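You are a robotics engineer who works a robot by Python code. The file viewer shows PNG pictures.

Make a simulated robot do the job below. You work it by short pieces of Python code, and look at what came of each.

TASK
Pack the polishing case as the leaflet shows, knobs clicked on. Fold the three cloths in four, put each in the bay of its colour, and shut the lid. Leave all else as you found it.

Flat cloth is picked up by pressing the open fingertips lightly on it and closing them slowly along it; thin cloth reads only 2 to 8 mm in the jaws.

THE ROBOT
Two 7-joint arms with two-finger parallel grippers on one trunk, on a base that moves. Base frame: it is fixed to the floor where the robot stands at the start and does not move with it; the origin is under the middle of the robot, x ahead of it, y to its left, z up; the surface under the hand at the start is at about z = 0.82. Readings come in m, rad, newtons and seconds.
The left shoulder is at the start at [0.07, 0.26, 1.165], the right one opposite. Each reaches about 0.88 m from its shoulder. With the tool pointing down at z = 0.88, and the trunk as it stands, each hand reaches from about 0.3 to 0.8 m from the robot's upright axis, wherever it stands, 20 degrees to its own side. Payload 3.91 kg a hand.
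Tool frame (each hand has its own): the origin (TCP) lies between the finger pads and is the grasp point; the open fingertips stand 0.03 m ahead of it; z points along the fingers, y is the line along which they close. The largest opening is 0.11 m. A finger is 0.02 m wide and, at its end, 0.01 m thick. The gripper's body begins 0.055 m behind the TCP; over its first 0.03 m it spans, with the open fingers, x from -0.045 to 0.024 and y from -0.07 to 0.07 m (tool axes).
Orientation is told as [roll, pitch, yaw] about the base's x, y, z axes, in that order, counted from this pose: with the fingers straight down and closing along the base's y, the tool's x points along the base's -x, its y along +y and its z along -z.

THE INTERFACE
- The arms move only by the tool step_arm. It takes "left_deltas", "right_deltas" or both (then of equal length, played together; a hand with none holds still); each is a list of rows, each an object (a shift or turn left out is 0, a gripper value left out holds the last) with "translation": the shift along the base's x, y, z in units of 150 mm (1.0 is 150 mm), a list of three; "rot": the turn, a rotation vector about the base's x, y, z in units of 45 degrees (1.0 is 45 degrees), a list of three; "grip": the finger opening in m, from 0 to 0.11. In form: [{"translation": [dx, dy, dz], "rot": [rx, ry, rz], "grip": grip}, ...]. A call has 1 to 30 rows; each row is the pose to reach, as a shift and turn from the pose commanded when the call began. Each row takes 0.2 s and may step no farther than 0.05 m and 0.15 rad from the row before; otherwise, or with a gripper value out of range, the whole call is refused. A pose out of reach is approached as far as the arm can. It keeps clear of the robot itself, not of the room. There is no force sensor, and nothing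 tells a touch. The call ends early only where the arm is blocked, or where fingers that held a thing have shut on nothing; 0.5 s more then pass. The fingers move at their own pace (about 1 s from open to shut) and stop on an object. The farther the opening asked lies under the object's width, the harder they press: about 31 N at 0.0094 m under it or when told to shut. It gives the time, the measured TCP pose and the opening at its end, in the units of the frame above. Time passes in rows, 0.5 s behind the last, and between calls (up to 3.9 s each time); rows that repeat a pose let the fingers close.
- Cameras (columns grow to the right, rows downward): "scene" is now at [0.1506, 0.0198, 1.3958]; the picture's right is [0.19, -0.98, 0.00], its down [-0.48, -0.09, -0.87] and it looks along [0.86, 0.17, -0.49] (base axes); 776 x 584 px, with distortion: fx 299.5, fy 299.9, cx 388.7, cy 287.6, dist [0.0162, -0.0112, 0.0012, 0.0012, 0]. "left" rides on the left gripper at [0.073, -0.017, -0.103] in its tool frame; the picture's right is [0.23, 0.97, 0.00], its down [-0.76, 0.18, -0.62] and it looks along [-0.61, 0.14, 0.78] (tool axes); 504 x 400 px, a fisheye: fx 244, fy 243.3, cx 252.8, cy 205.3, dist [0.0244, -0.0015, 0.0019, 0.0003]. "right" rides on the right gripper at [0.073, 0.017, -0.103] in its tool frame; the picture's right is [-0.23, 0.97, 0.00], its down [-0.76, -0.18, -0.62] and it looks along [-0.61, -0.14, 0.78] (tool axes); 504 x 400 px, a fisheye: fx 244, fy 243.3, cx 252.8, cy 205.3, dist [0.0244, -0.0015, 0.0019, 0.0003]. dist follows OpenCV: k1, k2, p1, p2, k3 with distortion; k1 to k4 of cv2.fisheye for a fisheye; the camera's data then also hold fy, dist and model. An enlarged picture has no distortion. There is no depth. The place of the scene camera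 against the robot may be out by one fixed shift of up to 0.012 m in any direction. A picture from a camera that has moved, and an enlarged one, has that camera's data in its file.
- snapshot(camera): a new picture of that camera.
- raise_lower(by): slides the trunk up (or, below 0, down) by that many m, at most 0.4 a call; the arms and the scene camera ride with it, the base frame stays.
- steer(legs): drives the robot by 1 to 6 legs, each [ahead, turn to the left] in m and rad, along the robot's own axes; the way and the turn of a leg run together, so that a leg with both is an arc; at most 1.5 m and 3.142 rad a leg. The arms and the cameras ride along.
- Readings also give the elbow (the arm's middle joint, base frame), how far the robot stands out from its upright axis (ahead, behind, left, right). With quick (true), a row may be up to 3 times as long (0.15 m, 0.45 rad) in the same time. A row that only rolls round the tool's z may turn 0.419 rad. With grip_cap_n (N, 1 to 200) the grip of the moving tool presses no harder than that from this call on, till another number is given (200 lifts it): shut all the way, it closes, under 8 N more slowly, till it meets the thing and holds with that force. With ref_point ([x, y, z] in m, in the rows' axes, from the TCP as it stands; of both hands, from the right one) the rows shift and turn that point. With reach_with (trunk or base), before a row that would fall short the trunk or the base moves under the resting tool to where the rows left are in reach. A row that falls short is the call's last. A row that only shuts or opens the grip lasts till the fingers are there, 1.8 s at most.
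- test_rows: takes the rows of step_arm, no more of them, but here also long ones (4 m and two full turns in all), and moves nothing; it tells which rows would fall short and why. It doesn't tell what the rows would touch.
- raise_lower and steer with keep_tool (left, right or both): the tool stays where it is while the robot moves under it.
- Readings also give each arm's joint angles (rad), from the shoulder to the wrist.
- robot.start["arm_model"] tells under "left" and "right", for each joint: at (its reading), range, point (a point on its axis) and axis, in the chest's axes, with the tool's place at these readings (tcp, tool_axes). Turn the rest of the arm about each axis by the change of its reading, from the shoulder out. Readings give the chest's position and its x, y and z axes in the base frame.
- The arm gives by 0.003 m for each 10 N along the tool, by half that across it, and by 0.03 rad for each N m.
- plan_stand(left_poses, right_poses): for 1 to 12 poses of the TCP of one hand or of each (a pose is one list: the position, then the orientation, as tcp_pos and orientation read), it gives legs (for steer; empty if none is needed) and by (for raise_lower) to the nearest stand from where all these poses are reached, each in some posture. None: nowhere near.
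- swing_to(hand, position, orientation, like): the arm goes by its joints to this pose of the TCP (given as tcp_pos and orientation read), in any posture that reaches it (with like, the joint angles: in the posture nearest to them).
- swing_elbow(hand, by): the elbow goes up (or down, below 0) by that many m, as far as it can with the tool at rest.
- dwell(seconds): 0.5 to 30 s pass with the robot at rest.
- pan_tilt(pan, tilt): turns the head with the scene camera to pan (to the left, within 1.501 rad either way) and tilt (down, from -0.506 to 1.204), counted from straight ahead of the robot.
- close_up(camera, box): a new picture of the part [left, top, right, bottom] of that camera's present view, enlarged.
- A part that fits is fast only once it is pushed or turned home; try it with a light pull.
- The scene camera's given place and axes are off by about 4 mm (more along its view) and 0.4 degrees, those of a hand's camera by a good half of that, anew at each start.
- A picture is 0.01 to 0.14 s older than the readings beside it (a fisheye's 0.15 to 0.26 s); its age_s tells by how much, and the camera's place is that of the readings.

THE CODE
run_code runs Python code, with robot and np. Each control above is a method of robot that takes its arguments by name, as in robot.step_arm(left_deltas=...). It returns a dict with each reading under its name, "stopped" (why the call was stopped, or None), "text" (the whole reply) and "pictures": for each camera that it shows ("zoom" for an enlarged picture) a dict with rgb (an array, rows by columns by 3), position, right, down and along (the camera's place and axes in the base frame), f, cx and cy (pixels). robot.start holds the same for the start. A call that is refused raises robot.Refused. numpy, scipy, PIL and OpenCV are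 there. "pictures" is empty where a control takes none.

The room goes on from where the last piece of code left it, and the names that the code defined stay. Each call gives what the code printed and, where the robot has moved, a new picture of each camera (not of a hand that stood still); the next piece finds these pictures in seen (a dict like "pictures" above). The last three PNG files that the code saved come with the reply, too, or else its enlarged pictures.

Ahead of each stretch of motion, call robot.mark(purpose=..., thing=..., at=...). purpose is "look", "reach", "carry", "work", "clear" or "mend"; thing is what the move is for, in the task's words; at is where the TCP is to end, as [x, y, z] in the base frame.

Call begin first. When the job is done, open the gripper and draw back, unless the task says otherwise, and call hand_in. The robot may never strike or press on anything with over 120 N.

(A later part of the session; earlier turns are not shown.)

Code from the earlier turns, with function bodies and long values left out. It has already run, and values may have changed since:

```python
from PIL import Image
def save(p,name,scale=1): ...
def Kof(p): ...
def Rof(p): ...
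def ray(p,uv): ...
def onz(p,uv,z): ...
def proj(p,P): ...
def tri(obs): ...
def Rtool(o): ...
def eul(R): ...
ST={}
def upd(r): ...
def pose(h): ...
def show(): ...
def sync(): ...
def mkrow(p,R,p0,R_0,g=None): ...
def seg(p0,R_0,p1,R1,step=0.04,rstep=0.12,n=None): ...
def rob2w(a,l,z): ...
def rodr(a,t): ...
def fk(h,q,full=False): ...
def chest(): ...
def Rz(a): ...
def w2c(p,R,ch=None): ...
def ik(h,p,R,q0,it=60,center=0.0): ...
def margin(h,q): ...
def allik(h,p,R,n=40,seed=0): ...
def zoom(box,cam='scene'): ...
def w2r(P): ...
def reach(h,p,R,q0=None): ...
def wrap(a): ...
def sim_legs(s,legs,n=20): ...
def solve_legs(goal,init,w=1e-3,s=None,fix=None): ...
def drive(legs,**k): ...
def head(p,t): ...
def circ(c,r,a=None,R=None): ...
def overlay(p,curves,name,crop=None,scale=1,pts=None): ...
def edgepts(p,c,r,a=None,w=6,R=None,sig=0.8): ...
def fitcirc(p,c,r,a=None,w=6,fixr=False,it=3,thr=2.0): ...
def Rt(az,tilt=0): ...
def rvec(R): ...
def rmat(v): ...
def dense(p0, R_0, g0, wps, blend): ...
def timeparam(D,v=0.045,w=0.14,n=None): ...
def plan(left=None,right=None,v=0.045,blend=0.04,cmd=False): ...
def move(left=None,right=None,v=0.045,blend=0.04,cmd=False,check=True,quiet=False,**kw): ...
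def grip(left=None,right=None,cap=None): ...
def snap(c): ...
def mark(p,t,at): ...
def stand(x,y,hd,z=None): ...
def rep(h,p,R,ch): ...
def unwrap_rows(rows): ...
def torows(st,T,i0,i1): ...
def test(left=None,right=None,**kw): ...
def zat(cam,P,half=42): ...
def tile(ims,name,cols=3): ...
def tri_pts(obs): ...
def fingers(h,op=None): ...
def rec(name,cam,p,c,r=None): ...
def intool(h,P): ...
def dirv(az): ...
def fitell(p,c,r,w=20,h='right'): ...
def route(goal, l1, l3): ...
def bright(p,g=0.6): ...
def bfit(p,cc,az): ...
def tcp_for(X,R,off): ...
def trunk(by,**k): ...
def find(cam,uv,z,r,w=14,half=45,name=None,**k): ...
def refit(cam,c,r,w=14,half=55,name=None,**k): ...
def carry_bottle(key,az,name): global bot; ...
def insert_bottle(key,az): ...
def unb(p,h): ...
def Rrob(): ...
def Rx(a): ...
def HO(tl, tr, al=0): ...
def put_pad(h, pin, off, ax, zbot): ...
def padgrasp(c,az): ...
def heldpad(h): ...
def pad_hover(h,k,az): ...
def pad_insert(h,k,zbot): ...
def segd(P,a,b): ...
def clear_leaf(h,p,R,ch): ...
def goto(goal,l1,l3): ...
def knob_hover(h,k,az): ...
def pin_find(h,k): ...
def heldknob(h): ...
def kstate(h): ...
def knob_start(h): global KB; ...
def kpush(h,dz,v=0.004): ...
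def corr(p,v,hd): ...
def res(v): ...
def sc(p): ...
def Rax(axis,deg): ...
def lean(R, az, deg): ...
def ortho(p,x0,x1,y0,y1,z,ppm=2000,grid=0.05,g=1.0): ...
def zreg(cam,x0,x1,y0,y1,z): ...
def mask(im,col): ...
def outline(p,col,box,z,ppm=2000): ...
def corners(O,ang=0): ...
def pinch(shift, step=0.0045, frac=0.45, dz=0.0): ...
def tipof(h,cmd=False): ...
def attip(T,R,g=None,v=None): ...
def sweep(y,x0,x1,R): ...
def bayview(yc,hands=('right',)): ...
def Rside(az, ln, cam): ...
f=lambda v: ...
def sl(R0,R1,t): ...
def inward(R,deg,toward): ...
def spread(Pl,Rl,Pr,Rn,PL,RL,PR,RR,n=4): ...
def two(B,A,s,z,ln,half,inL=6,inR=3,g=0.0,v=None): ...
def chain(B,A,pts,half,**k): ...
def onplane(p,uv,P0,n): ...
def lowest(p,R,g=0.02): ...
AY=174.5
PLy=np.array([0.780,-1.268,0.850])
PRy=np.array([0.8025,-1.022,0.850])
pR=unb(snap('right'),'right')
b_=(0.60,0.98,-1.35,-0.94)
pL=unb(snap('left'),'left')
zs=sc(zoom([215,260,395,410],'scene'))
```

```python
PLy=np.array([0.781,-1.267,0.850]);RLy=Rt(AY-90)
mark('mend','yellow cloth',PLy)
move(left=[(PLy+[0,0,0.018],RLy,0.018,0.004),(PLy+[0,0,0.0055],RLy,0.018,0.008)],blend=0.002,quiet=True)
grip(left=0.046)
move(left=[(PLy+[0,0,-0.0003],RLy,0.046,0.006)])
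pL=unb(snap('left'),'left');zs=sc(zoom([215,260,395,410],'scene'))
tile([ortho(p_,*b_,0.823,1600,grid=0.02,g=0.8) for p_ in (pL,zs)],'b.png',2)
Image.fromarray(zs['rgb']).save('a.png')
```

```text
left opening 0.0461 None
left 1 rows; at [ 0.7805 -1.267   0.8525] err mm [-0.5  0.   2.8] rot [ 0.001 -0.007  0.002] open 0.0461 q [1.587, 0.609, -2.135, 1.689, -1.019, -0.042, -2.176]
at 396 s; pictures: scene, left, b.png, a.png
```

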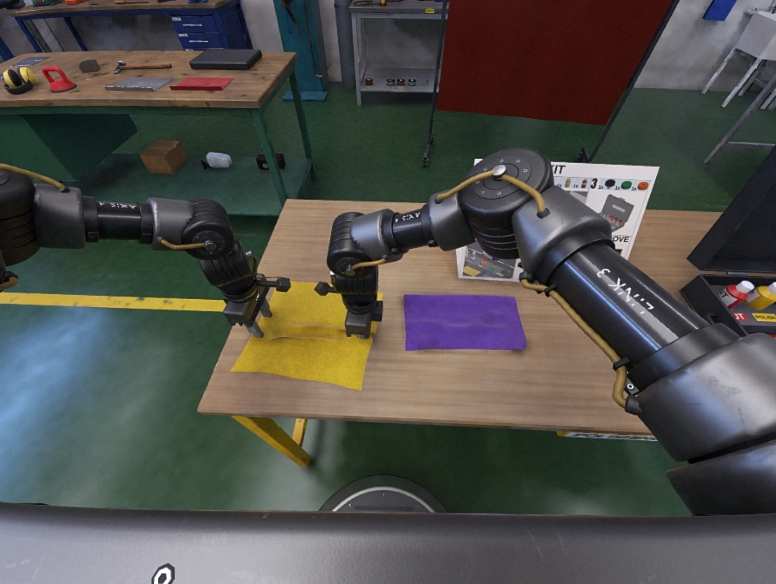

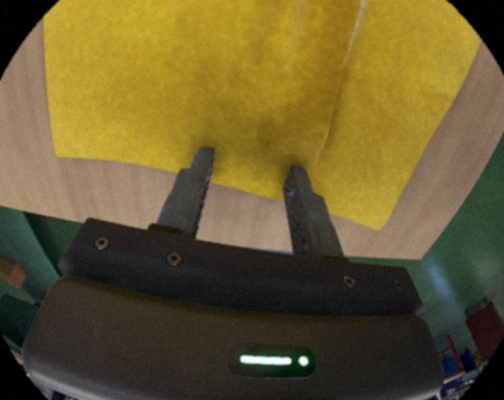

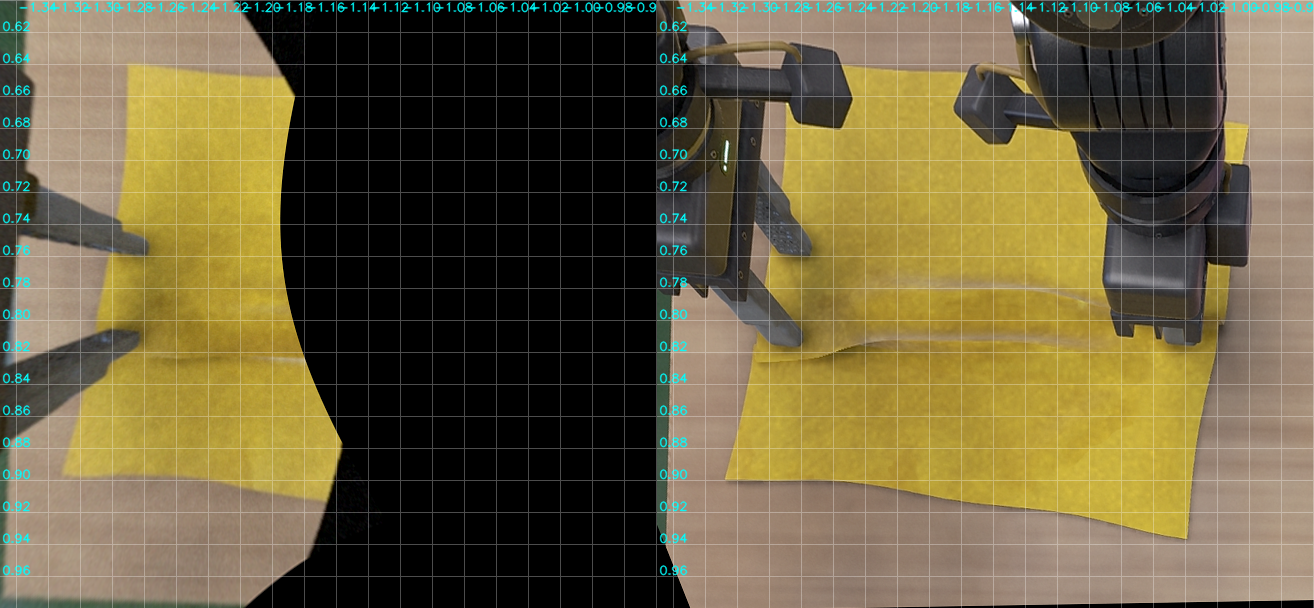

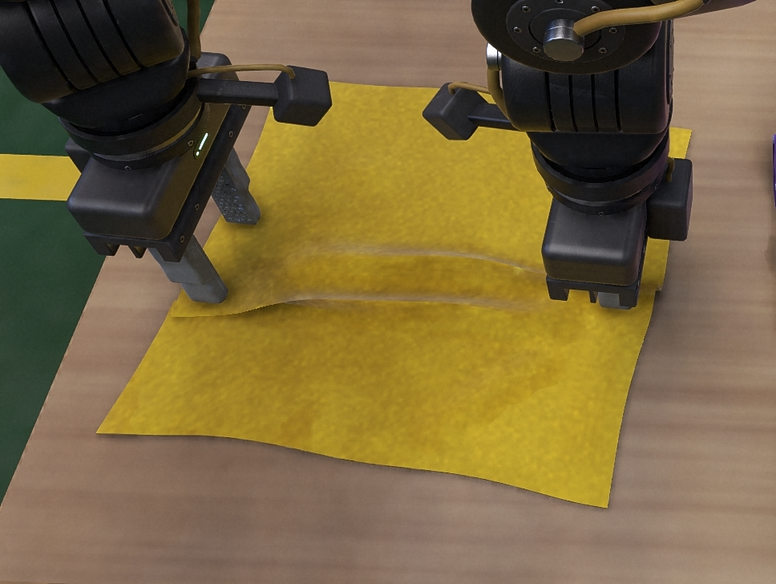

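```python
pinch({'left':[0,0,0]},step=0.005)
pL=unb(snap('left'),'left');zs=sc(zoom([215,260,395,410],'scene'))
tile([ortho(p_,*b_,0.823,1600,grid=0.02,g=0.8) for p_ in (pL,zs)],'b.png',2)
Image.fromarray(zs['rgb']).save('a.png')
```

```text
left opening 0.0023 give [-0.6  0.3  2.1] None
at 400 s; pictures: scene, left, b.png, a.png
```

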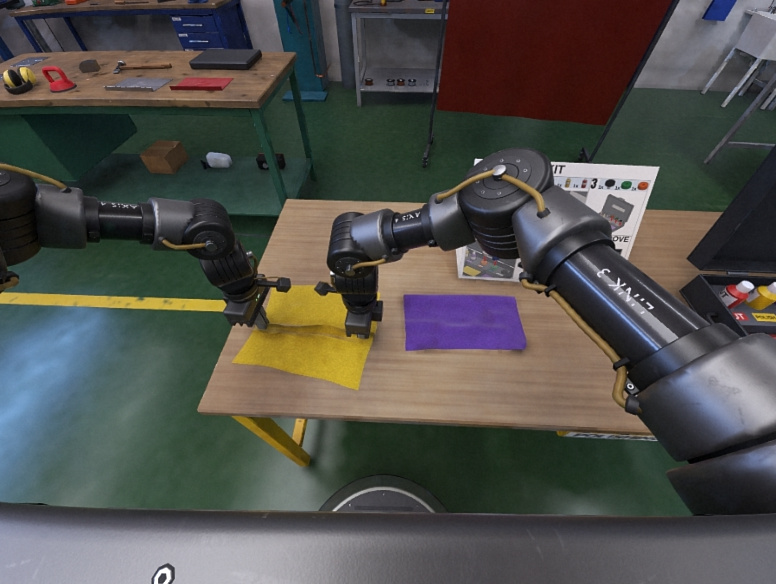

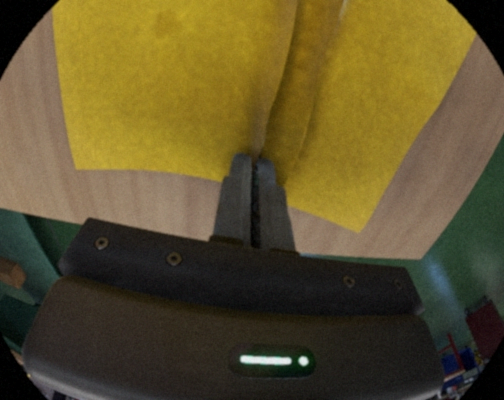

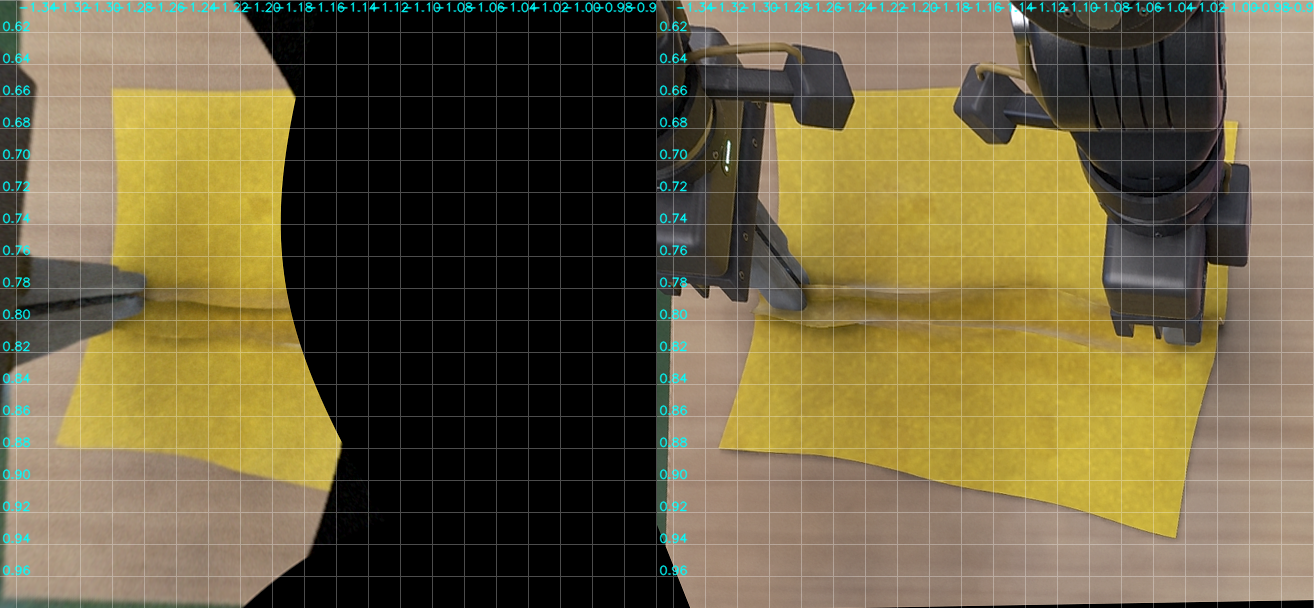

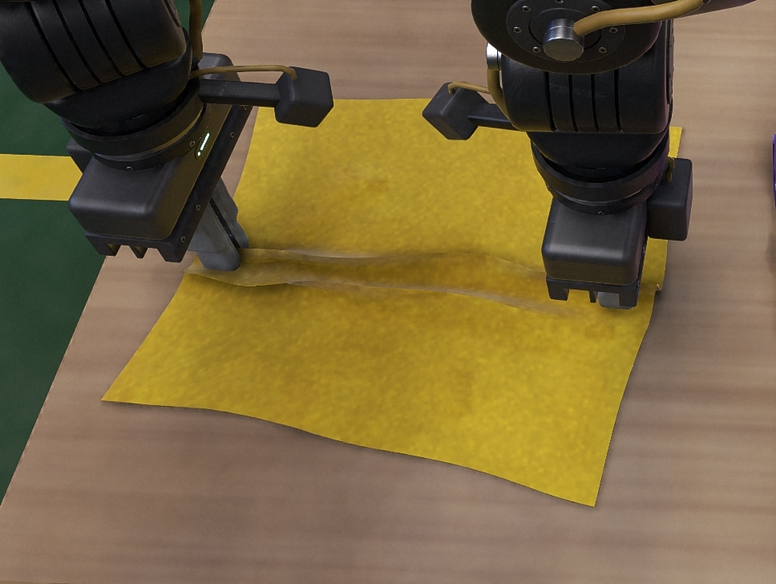

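```python
sync()
pl,Rl=pose('left');pr,Rr=pose('right');half=np.linalg.norm((pl-pr)[:2])/2;print(half)
A=178;B=(0.70,-1.13)
l1,r1=two(((pl+pr)/2)[:2],175,0.0,0.91,0,half,inL=0,inR=0)
l2,r2=two(B,A,0.0,0.975,5,half+0.001,inL=0,inR=0)
L3,R3=chain(B,A,[(-0.03,0.945,12),(-0.09,0.885,32),(-0.135,0.838,45)],half+0.001,inL=0,inR=0)
print(test(left=[l1,l2]+L3,right=[r1,r2]+R3))
l1b,r1b=two((0.77,-1.14),176,0.0,0.965,0,half,inL=0,inR=0)
mark('work','yellow cloth',l2[0])
move(left=[l1,l1b,l2],right=[r1,r1b,r2],v=0.028)
```

```text
0.12273496852975517
(11, 'left hand would fall short: row 11 (row 11: joint 7 at its end (1 is at the shoulder); short by 0.01 m and 0.035 rad; another posture of the arm reaches the last pose; with reach_with the robot looks for a place from which the rows are in reach)\nright hand would fall short: row 10, 11 (row 10: joint 2, 5 at its end (1 is at the shoulder); short by 0.003 m and 0.017 rad; another posture of the arm reaches the last pose; with reach_with the robot looks for a place from which the rows are in reach)')
left 9 rows; at [ 0.6984 -1.2538  1.0031] err mm [ 0.1 -0.  -1.8] rot [0.    0.002 0.006] open 0.0023 q [1.848, 0.548, -2.047, 1.574, -1.19, 0.161, -2.155]
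right 9 rows; at [ 0.706  -1.0058  1.0033] err mm [-0.9  0.6 -1.6] rot [-0.    -0.007  0.   ] open 0.0023 q [1.82, -0.195, -2.054, 1.152, -1.159, 0.356, -1.724]
at 403 s; pictures: scene, right, left
```

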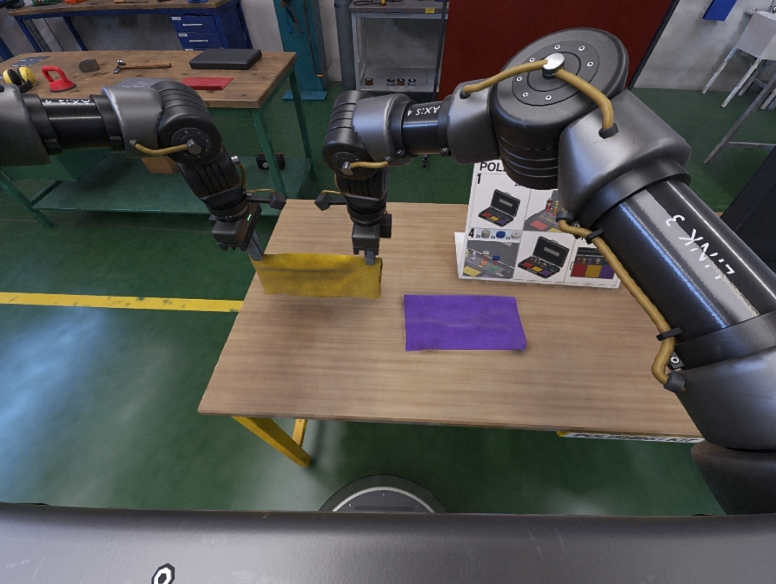

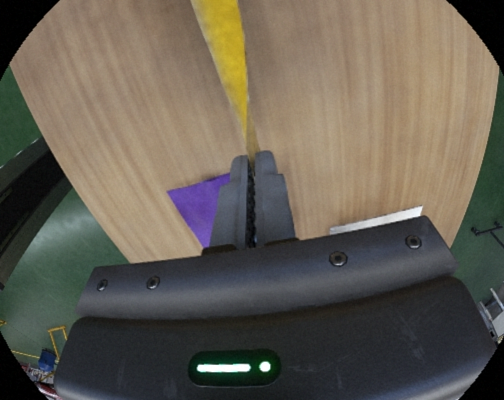

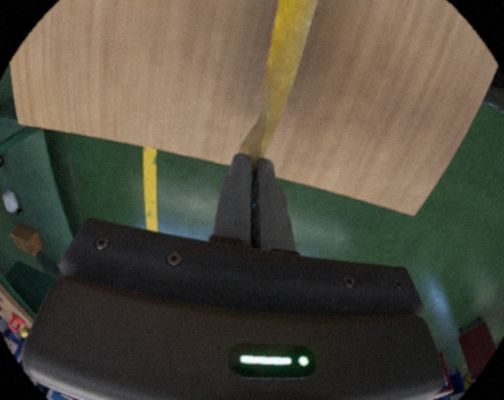

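```python
zs=sc(zoom([235,225,400,330],'scene'));Image.fromarray(bright(zs,0.7)['rgb']).save('a.png')
for A_,Bx,inL,inR,ln in ((180,(0.70,-1.125),-3,8,42),(182,(0.70,-1.125),-3,8,42),(182,(0.69,-1.12),-5,8,40),(180,(0.69,-1.12),-5,10,38)):
    L3,R3=chain(Bx,A_,[(-0.03,0.945,12),(-0.09,0.885,30),(-0.135,0.838,ln)],half+0.001,inL=inL,inR=inR)
    L4=[(L3[-1][0]-0.03*L3[-1][1][:,2],L3[-1][1],0.016,None)];R4=[(R3[-1][0]-0.03*R3[-1][1][:,2],R3[-1][1],0.016,None)]
    print(A_,Bx,inL,inR,ln,test(left=L3+L4,right=R3+R4)[1][:300])
```

```text
180 (0.7, -1.125) -3 8 42 left hand would fall short: row 7 (row 7: joint 3, 5 at its end (1 is at the shoulder); short by 0.022 m and 0.0 rad; another posture of the arm reaches the last pose; with reach_with the robot looks for a place from which the rows are in reach)
182 (0.7, -1.125) -3 8 42 left hand would fall short: row 6, 7 (row 6: joint 3, 5 at its end (1 is at the shoulder); short by 0.009 m and 0.035 rad; another posture of the arm reaches the last pose; with reach_with the robot looks for a place from which the rows are in reach)
182 (0.69, -1.12) -5 8 40 left hand would fall short: row 7 (row 7: joint 3, 5 at its end (1 is at the shoulder); short by 0.022 m and 0.0 rad; another posture of the arm reaches the last pose; with reach_with the robot looks for a place from which the rows are in reach)
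180 (0.69, -1.12) -5 10 38 every row is in reach
at 405 s; pictures: scene, a.png
```

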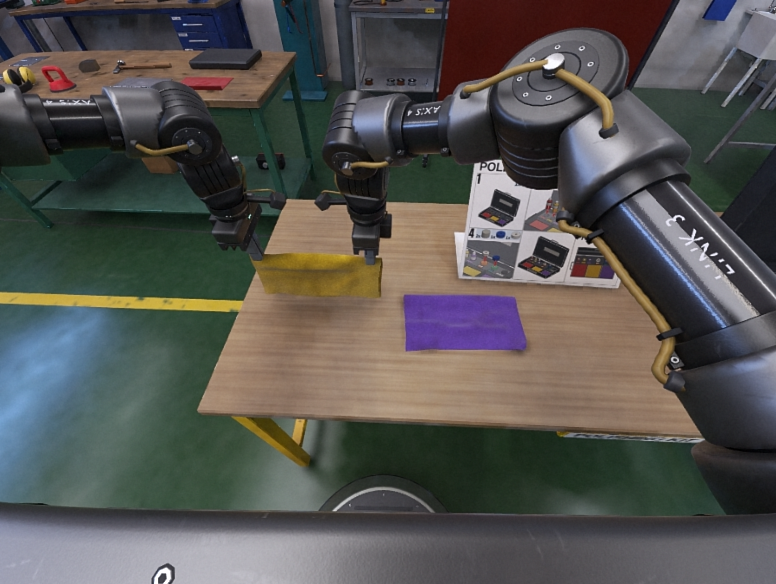

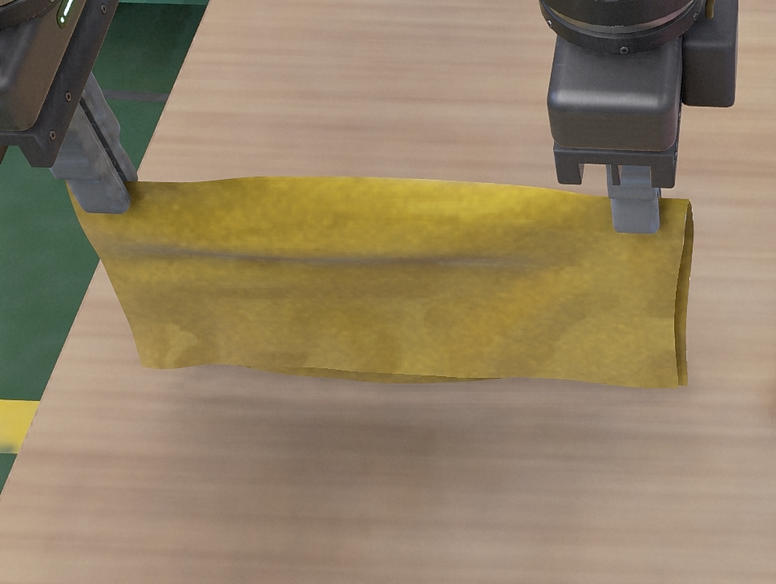

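```python
for A_,Bx,inL,inR,ln in ((180,(0.69,-1.12),-2,5,38),(180,(0.69,-1.12),-3,7,36),(180,(0.69,-1.12),-5,10,38),(180,(0.685,-1.12),-5,10,36)):
    L3,R3=chain(Bx,A_,[(-0.045,0.945,12)],half+0.001,inL=inL/3,inR=inR/3)
    L3b,R3b=chain(Bx,A_,[(-0.098,0.885,28),(-0.138,0.836,ln)],half+0.001,inL=inL,inR=inR);L3+=L3b;R3+=R3b
    L4=[(L3[-1][0]-0.022*L3[-1][1][:,2],L3[-1][1],0.016,None)];R4=[(R3[-1][0]-0.022*R3[-1][1][:,2],R3[-1][1],0.016,None)]
    t=test(left=L3+L4,right=R3+R4,v=0.025)[1];print(A_,Bx,inL,inR,ln,t[:200])
    if 'every row' in t: break
else: raise RuntimeError
print(lowest(*L3[-1][:2],0.014),lowest(*R3[-1][:2],0.014))
mark('work','yellow cloth',L3[-1][0])
move(left=L3,right=R3,v=0.025)
zs=sc(zoom([235,265,400,380],'scene'));Image.fromarray(bright(zs,0.7)['rgb']).save('a.png')
```

```text
180 (0.69, -1.12) -2 5 38 every row is in reach
(np.float64(0.8592), np.float64(0.8253)) (np.float64(0.8565), np.float64(0.8248))
left 10 rows; at [ 0.8461 -1.2426  0.8593] err mm [-0.4  0.1 -0.3] rot [-0.002 -0.003 -0.004] open 0.0023 q [1.407, 0.668, -2.162, 2.255, -1.035, -1.187, -1.679]
right 10 rows; at [ 0.8466 -0.9938  0.859 ] err mm [ 0.2 -0.1 -0.6] rot [-0.003 -0.     0.   ] open 0.0023 q [1.515, -0.295, -2.238, 1.873, -1.319, -0.829, -0.862]
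at 407 s; pictures: scene, right, left, a.png
```

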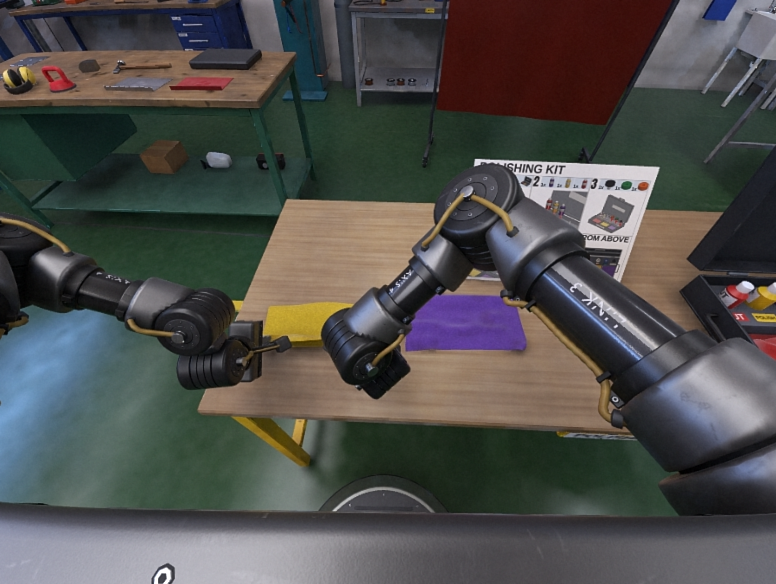

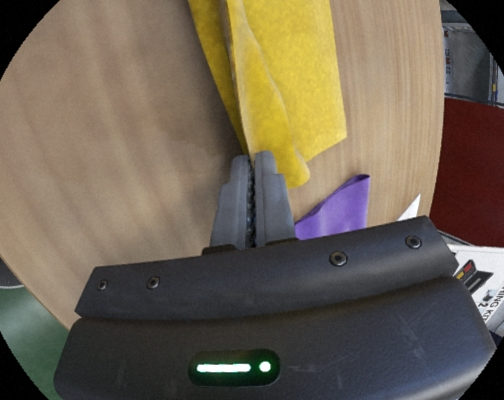

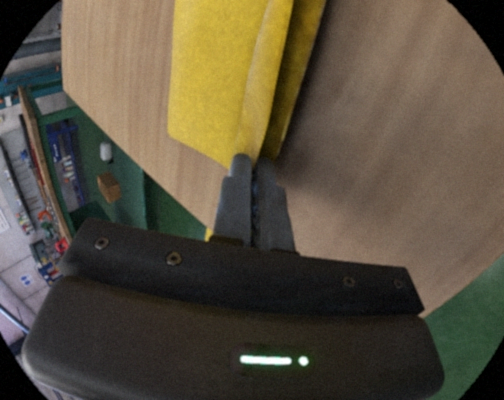

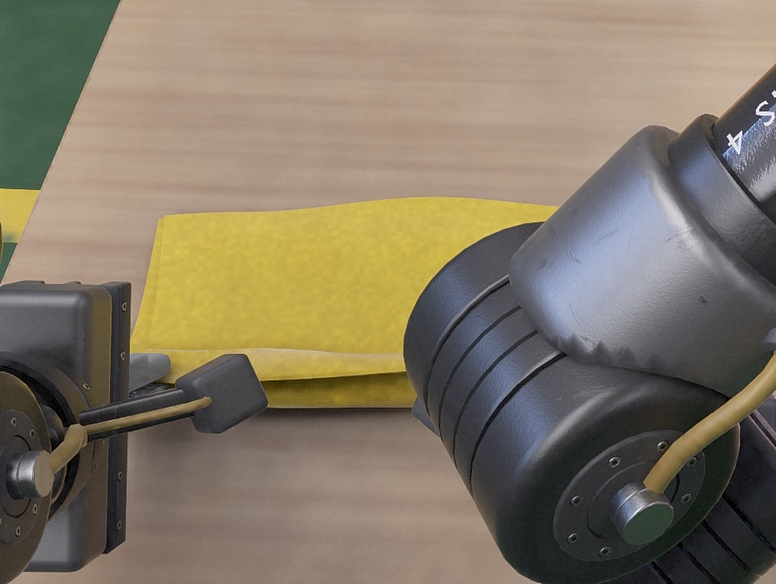

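```python
zl=unb(zoom([150,0,370,220],'left'),'left');zr=unb(zoom([160,0,380,220],'right'),'right')
tile([bright(zl,0.7)['rgb'],bright(zr,0.7)['rgb']],'b.png',2)
b_=(0.66,0.90,-1.30,-0.92)
tile([ortho(p_,*b_,0.826,2000,grid=0.02,g=0.7) for p_ in (zl,zr)],'c.png',2)
for s,ln in ((-0.165,38),(-0.165,32),(-0.175,30)):
    L3,R3=chain(Bx,A_,[(s,0.836,ln)],half+0.001,inL=-2,inR=6)
    L4=[(L3[-1][0]-0.022*L3[-1][1][:,2],L3[-1][1],0.016,None)];R4=[(R3[-1][0]-0.022*R3[-1][1][:,2],R3[-1][1],0.016,None)]
    print(s,ln,test(left=L3+L4,right=R3+R4,v=0.02)[1][:300])
```

```text
-0.165 38 left hand would fall short: row 4 (row 4: joint 3, 5 at its end (1 is at the shoulder); short by 0.01 m and 0.017 rad; another posture of the arm reaches the last pose; with reach_with the robot looks for a place from which the rows are in reach)
-0.165 32 every row is in reach
-0.175 30 every row is in reach
at 407 s; pictures: scene, b.png, c.png
```

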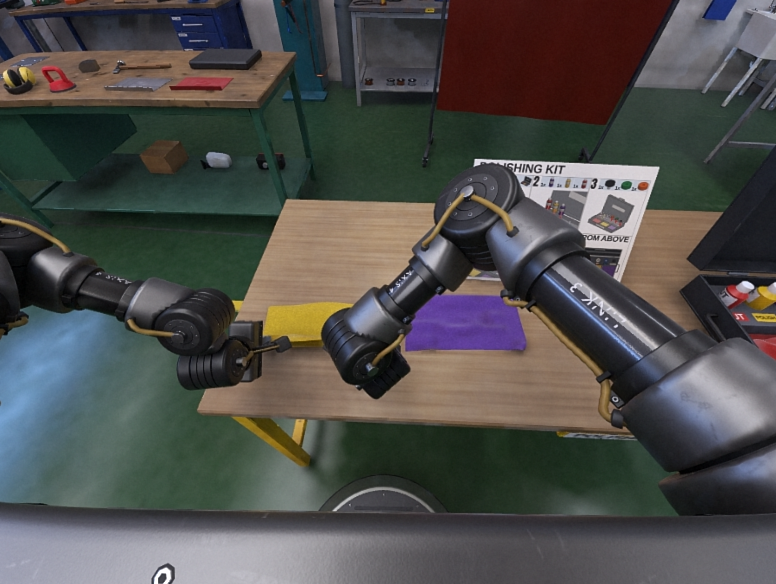

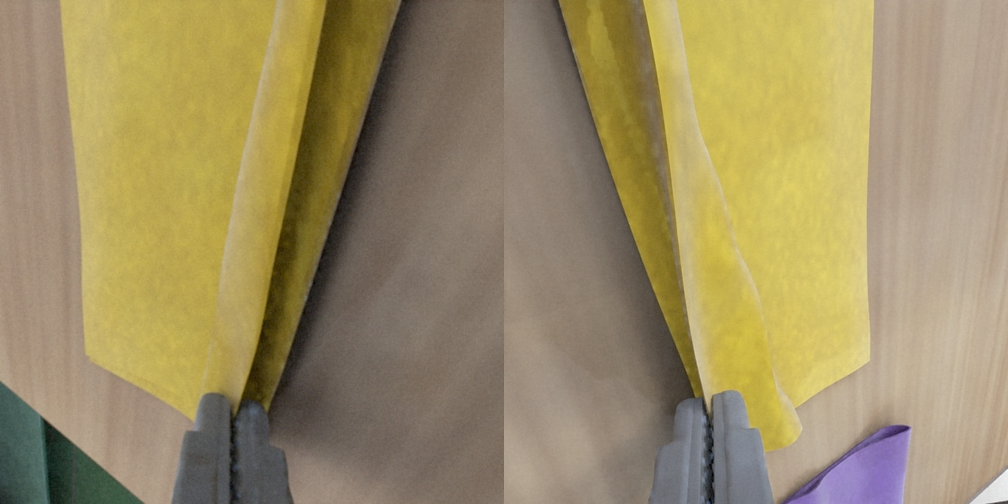

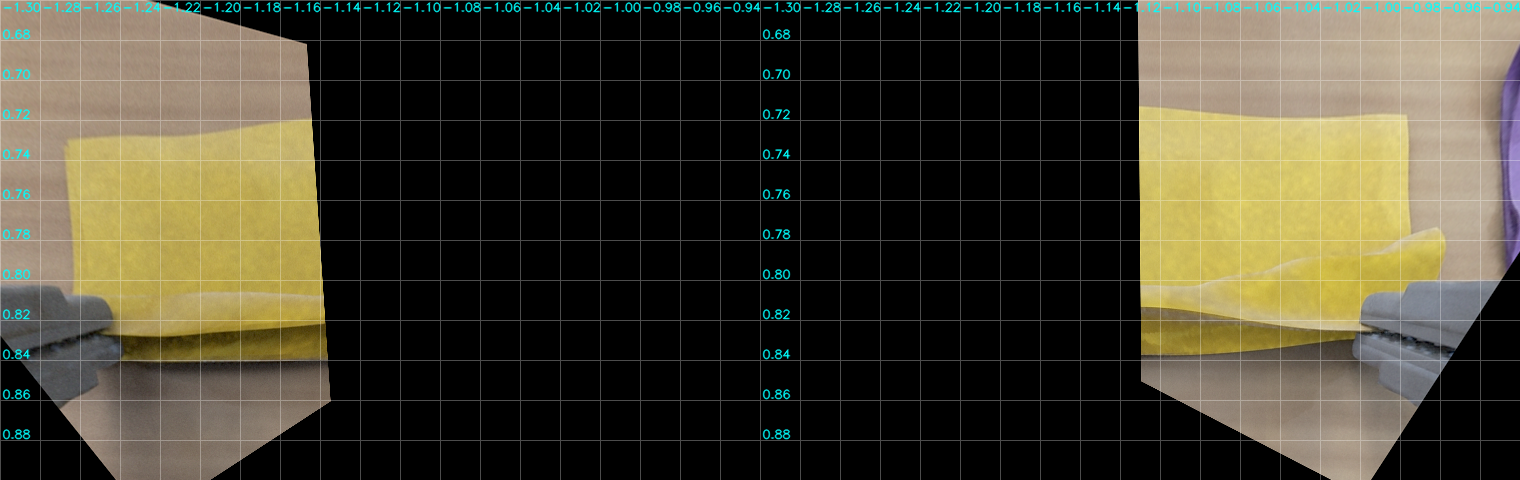

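```python
L3,R3=chain(Bx,A_,[(-0.176,0.835,31)],half+0.001,inL=-2,inR=6)
mark('work','yellow cloth',L3[-1][0])
move(left=L3,right=R3,v=0.015)
zl=unb(zoom([150,0,370,220],'left'),'left');zr=unb(zoom([160,0,380,220],'right'),'right')
tile([bright(zl,0.7)['rgb'],bright(zr,0.7)['rgb']],'b.png',2)
tile([ortho(p_,*b_,0.826,2000,grid=0.02,g=0.7) for p_ in (zl,zr)],'c.png',2)
```

```text
left 4 rows; at [ 0.8811 -1.2428  0.8608] err mm [-0.3 -0.1  0.1] rot [-0.003  0.002  0.003] open 0.0023 q [1.459, 0.576, -2.232, 2.34, -1.244, -1.086, -1.349]
right 4 rows; at [ 0.8817 -0.9931  0.861 ] err mm [0.3 0.  0.4] rot [ 0.005  0.002 -0.002] open 0.0023 q [1.518, -0.276, -2.183, 1.96, -1.319, -0.754, -0.841]
at 409 s; pictures: scene, right, left, b.png, c.png
```

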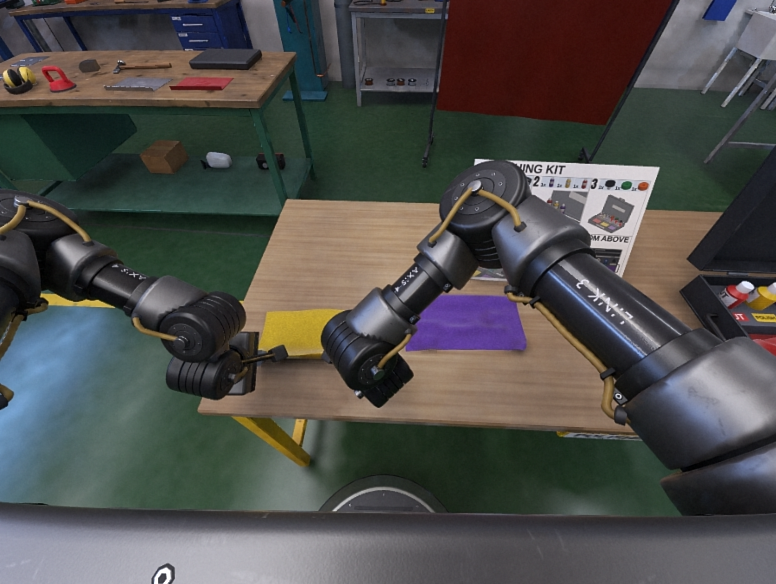

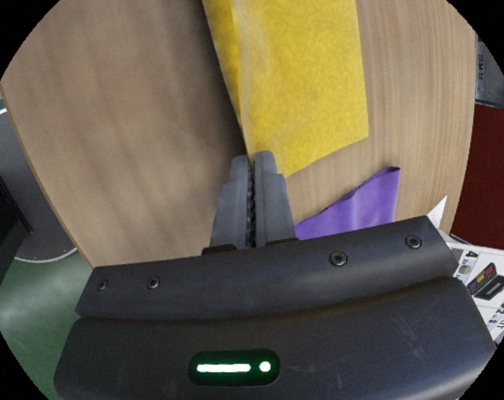

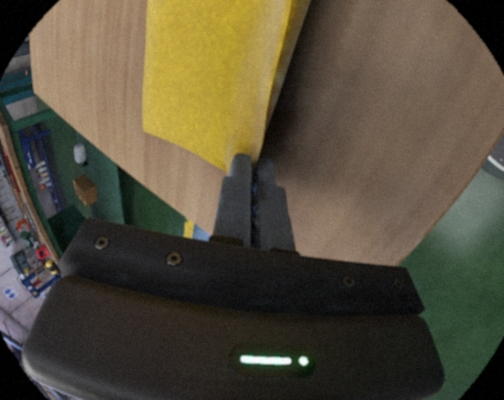

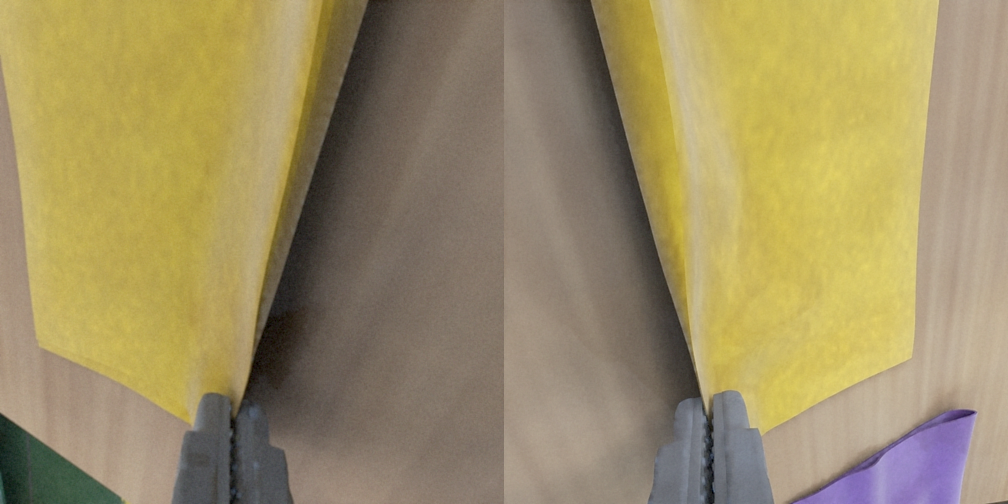

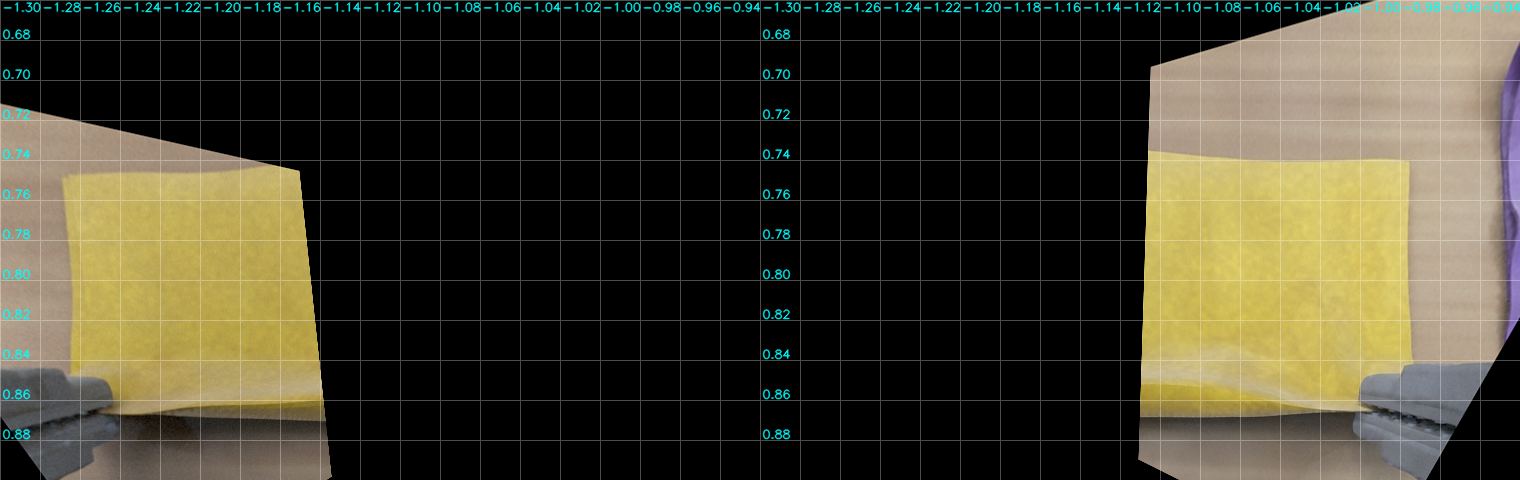

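```python
pl,Rl=pose('left');pr,Rr=pose('right')
Lrel=(pl-0.026*Rl[:,2]+[0.002,0,0],Rl,0.016,0.015);Rrel=(pr-0.026*Rr[:,2]+[0.002,0,0],Rr,0.016,0.015)
for azL,azR in ((180,180),):
  for yl in (-0.89,-0.875):
    Lw=[Lrel,(np.array([0.85,-1.1,0.93]),Rt(135,10),0.03,None),(np.array([0.829,yl,0.89]),Rt(azL),0.04,None),(np.array([0.829,yl,0.85]),Rt(azL),0.04,None),(np.array([0.685,yl,0.975]),Rt(azL),0.0,None),(np.array([0.80,yl,0.855]),Rt(azL),0.0,None)]
    Rw=[Rrel,(np.array([0.85,-0.87,0.93]),Rt(225,10),0.03,None),(np.array([0.829,-0.69,0.89]),Rt(azR),0.04,None),(np.array([0.829,-0.69,0.85]),Rt(azR),0.04,None),(np.array([0.685,-0.69,0.975]),Rt(azR),0.0,None),(np.array([0.80,-0.69,0.855]),Rt(azR),0.0,None)]
    print(yl,test(left=Lw,right=Rw))
for hd in (180,170,162):
    st=(np.array([1.2878,-0.9707,1.2556]),Rz(np.radians(hd)))
    for P in ([0.829,-0.875,0.85],[0.685,-0.875,0.975]): print(hd,'L',rep('left',P,Rt(180),st)[:2])
    for P in ([0.829,-0.70,0.85],[0.685,-0.70,0.975]): print(hd,'R',rep('right',P,Rt(180),st)[:2])
```

```text
-0.89 (23, 'left hand would fall short: row 19 (row 19: joint 2 at its end (1 is at the shoulder); short by 0.005 m and 0.0 rad; another posture of the arm reaches the last pose; with reach_with the robot looks for a place from which the rows are in reach)')
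-0.875 (23, 'left hand would fall short: row 19, 20 (row 19: joint 2 at its end (1 is at the shoulder); short by 0.032 m and 0.0 rad; the last pose is in reach with the trunk moved by 0.05 m; with reach_with the robot looks for a place from which the rows are in reach)')
180 L (array([ 1.47, -0.31, -2.01,  1.22, -1.16,  0.05, -0.01]), 0.09)
180 L ('none', array([ 0.6 , -0.1 , -0.28]))
180 R (array([ 1.54,  0.64, -2.07,  1.88, -1.08, -0.18, -0.36]), 0.39)
180 R (array([ 1.82,  0.43, -2.17,  1.41, -1.12,  0.3 , -0.6 ]), 0.35)
170 L (array([ 1.52, -0.1 , -2.04,  1.47, -1.11, -0.01,  0.19]), 0.3)
170 L (array([ 1.76, -0.17, -2.18,  1.  , -1.11,  0.5 , -0.16]), 0.23)
170 R (array([ 1.55,  0.39, -2.08,  1.7 , -1.06, -0.08, -0.45]), 0.41)
170 R (array([ 1.78,  0.13, -2.2 ,  1.12, -1.1 ,  0.44, -0.72]), 0.36)
162 L (array([ 1.54,  0.06, -2.06,  1.64, -1.08, -0.07,  0.32]), 0.39)
162 L (array([ 1.8 ,  0.06, -2.14,  1.27, -1.1 ,  0.37, -0.03]), 0.37)
162 R (array([ 1.55,  0.19, -2.08,  1.53, -1.06, -0.  , -0.54]), 0.41)
162 R (array([ 1.74, -0.14, -2.3 ,  0.82, -1.09,  0.62, -0.83]), 0.26)
at 409 s; pictures: scene
```

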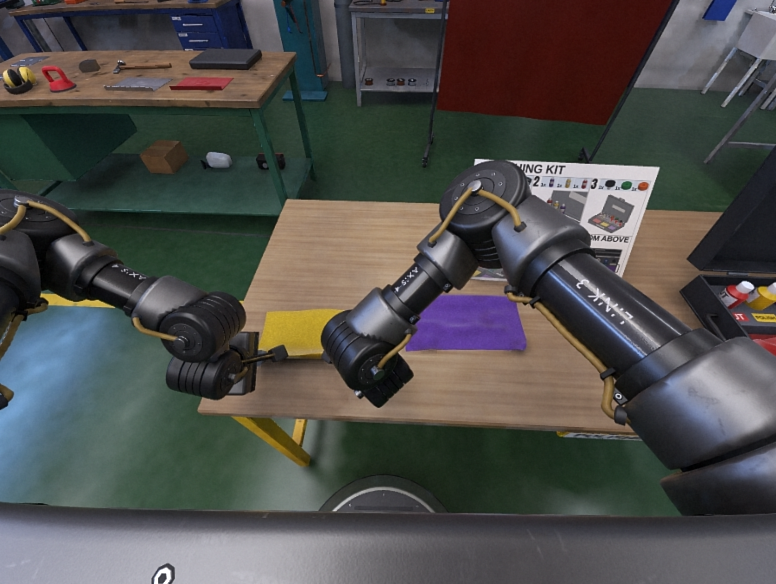

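```python
bx,by,bh=ST['robot x, y, heading'];dth=np.radians(-13.5);c0=np.array([bx,by,0])
def before(P,R): return (c0+Rz(-dth)@(np.array(P)-c0),Rz(-dth)@R)
HL=before([0.829,-0.888,0.905],Rt(180));HR=before([0.829,-0.688,0.905],Rt(180))
Lw=[Lrel,(np.array([0.87,-1.16,0.915]),sl(Rl,HL[1],0.3),0.03,None),(HL[0],HL[1],0.04,None)]
Rw=[Rrel,(np.array([0.87,-0.93,0.915]),sl(Rr,HR[1],0.3),0.03,None),(HR[0],HR[1],0.04,None)]
print(test(left=Lw,right=Rw,blend=0.015))
mark('clear','yellow cloth',Lrel[0])
grip(left=0.016,right=0.016)
mark('mend','purple cloth',[0.829,-0.888,0.905])
move(left=Lw,right=Rw,blend=0.015)
drive([[0,float(dth)]])
print(pose('left')[0],pose('right')[0])
```

```text
(16, 'every row is in reach')
left opening 0.0164 None
right opening 0.0163 None
left 16 rows; at [ 0.8227 -0.9972  0.9054] err mm [0.3 0.2 0.4] rot [-0.002  0.001 -0.002] open 0.0404 q [1.662, 0.007, -2.014, 1.689, -1.124, 0.038, 0.332]
right 16 rows; at [ 0.776  -0.8025  0.9056] err mm [0.3 0.4 0.6] rot [ 0.002  0.    -0.002] open 0.0403 q [1.703, 0.346, -2.105, 1.744, -1.07, 0.04, -0.426]
left [0.8299, -0.8903, 0.9051] [-0.002, 0.002, 0.002] 0.0404 [1.662, 0.007, -2.014, 1.693, -1.124, 0.035, 0.332] [0.798, -1.101, 1.272]
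right [0.8286, -0.6906, 0.9051] [0.002, 0.002, 0.005] 0.0403 [1.702, 0.342, -2.105, 1.745, -1.072, 0.038, -0.424] [0.947, -0.522, 1.283]
base [1.2886, -0.9757, 2.912] chest [1.2881, -0.972, 1.2512] t 414.8 stopped None
[]
[ 0.8299 -0.8903  0.9051] [ 0.8286 -0.6906  0.9051]
at 415 s; pictures: scene, right, left
```

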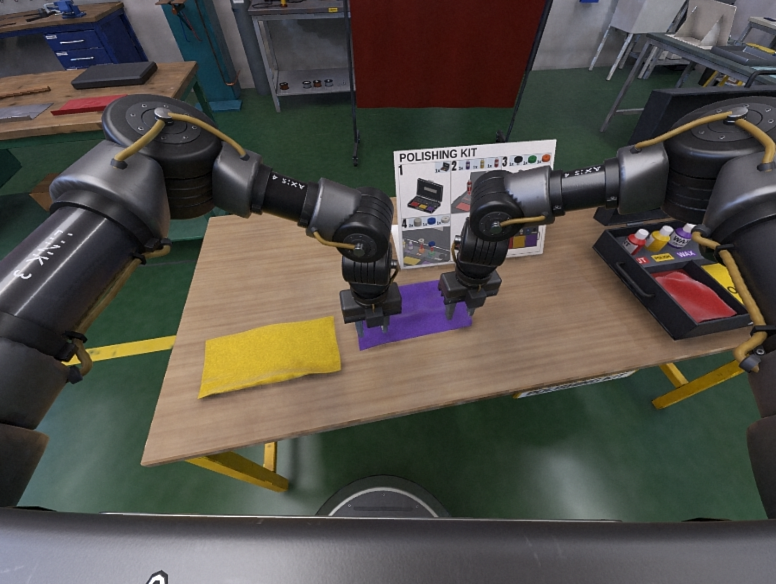

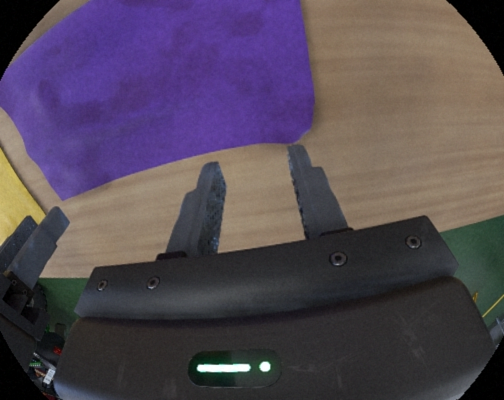

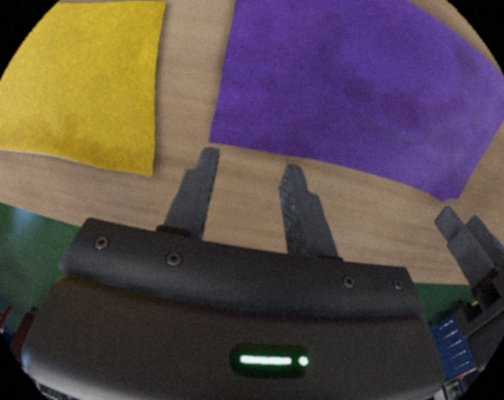

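```python
zl=unb(zoom([150,0,350,200],'left'),'left');zr=unb(zoom([170,0,370,200],'right'),'right')
b_=(0.72,0.88,-0.96,-0.60)
def stretch(im):
    g=im.astype(float);lo=np.percentile(g,1);hi=np.percentile(g,99);return np.clip((g-lo)/(hi-lo)*255,0,255).astype(np.uint8)
tile([stretch(ortho(p_,*b_,0.825,3500,grid=0.02,g=0.7)) for p_ in (zl,zr)],'c.png',1)
zy=sc(zoom([190,300,350,415],'scene'));zp=sc(zoom([350,270,485,360],'scene'))
Image.fromarray(ortho(zy,0.70,0.92,-1.30,-0.94,0.826,2500,grid=0.02,g=0.8)).save('a.png')
Image.fromarray(bright(zp,0.6)['rgb']).save('b.png')
```

```text
at 415 s; pictures: c.png, a.png, b.png
```

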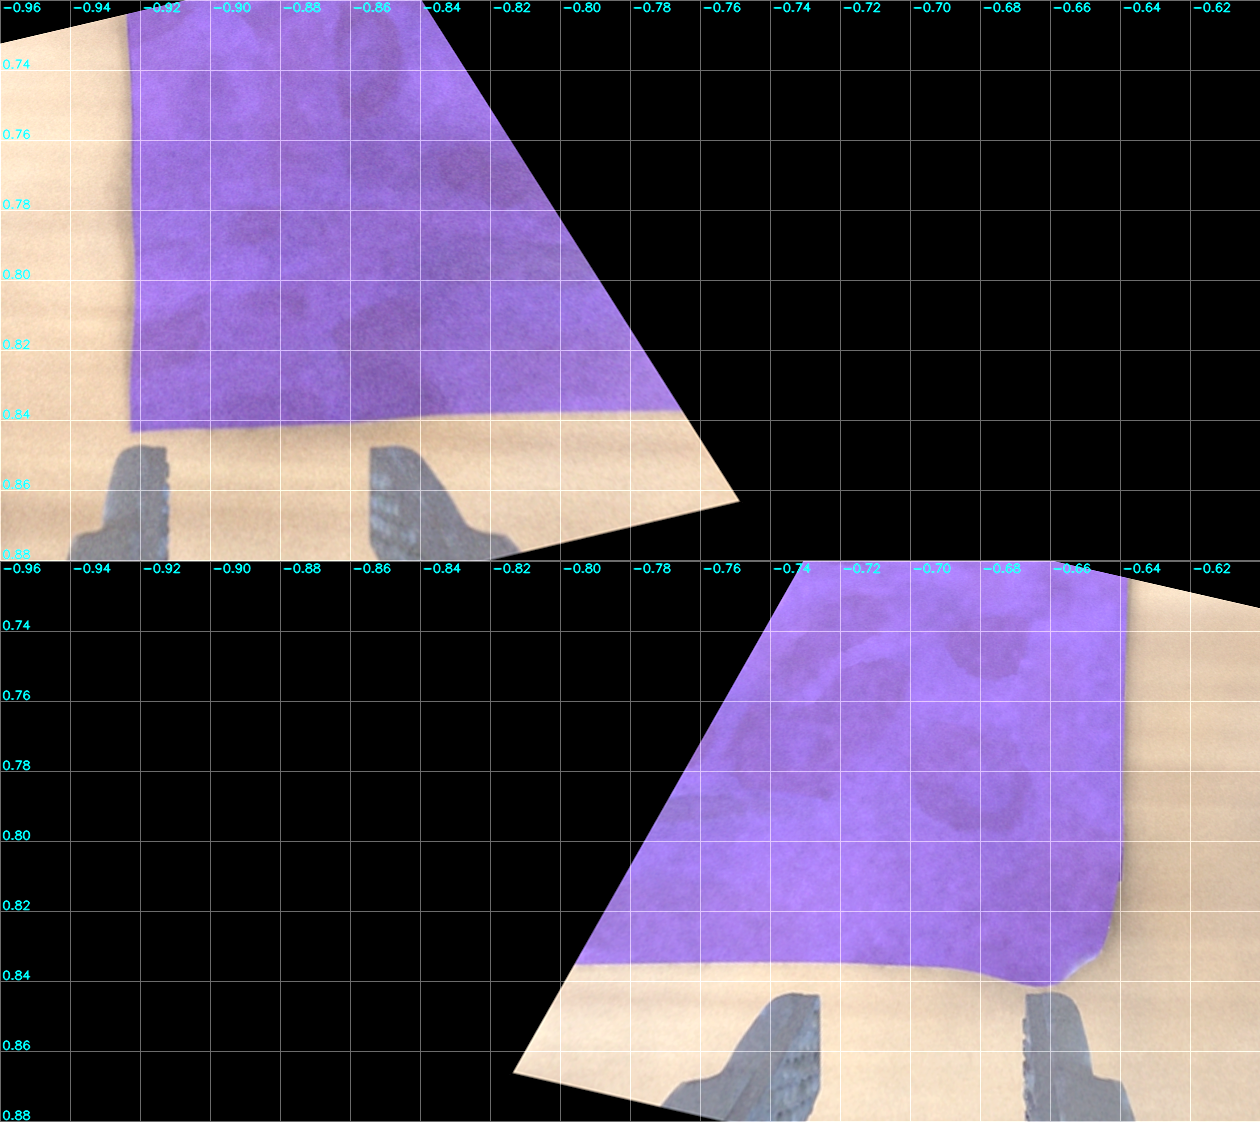

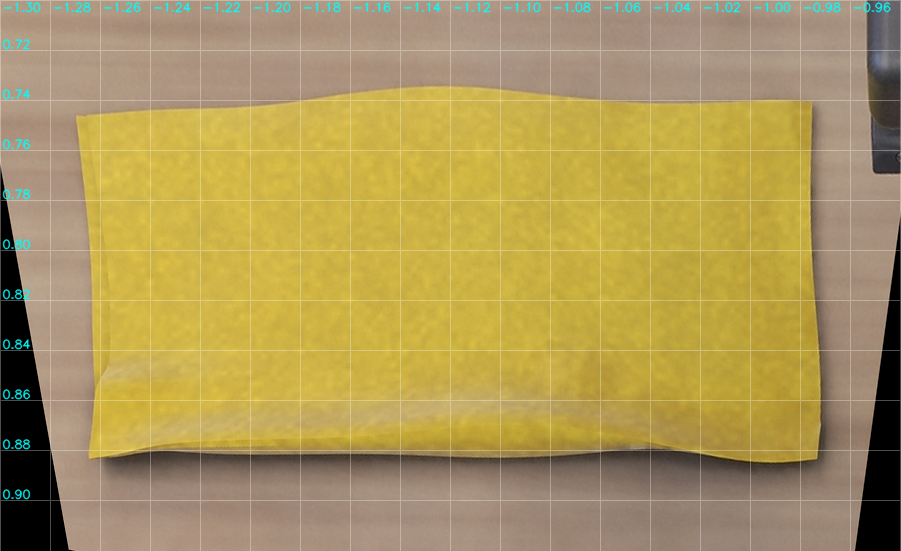

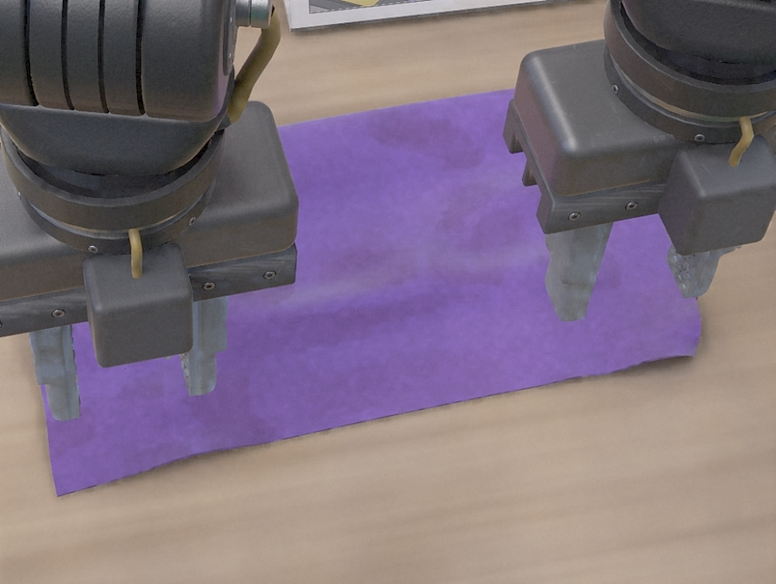

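```python
PLp=np.array([0.831,-0.892,0.850]);PRp=np.array([0.827,-0.684,0.850]);R0=Rt(180)
Lw=[(PLp+[0,0,0.012],R0,0.04,0.03),(PLp,R0,0.04,0.008)];Rw=[(PRp+[0,0,0.012],R0,0.04,0.03),(PRp,R0,0.04,0.008)]
print(test(left=Lw+[(PLp+[0,0.018,0],R0,0,None),(PLp+[-0.15,0.018,0.125],R0,0,None)],right=Rw+[(PRp+[0,-0.018,0],R0,0,None),(PRp+[-0.15,-0.018,0.125],R0,0,None)]))
mark('mend','purple cloth',PLp)
move(left=Lw,right=Rw,blend=0.005)
```

```text
(10, 'every row is in reach')
left 4 rows; at [ 0.8309 -0.8923  0.8518] err mm [-0.1 -0.3  1.8] rot [-0.002  0.003  0.002] open 0.0403 q [1.555, -0.01, -2.068, 1.609, -1.075, -0.037, 0.272]
right 4 rows; at [ 0.8271 -0.685   0.852 ] err mm [ 0.1 -1.   2. ] rot [0.003 0.003 0.005] open 0.0403 q [1.593, 0.332, -2.138, 1.649, -1.011, -0.024, -0.497]
at 416 s; pictures: scene, right, left
```

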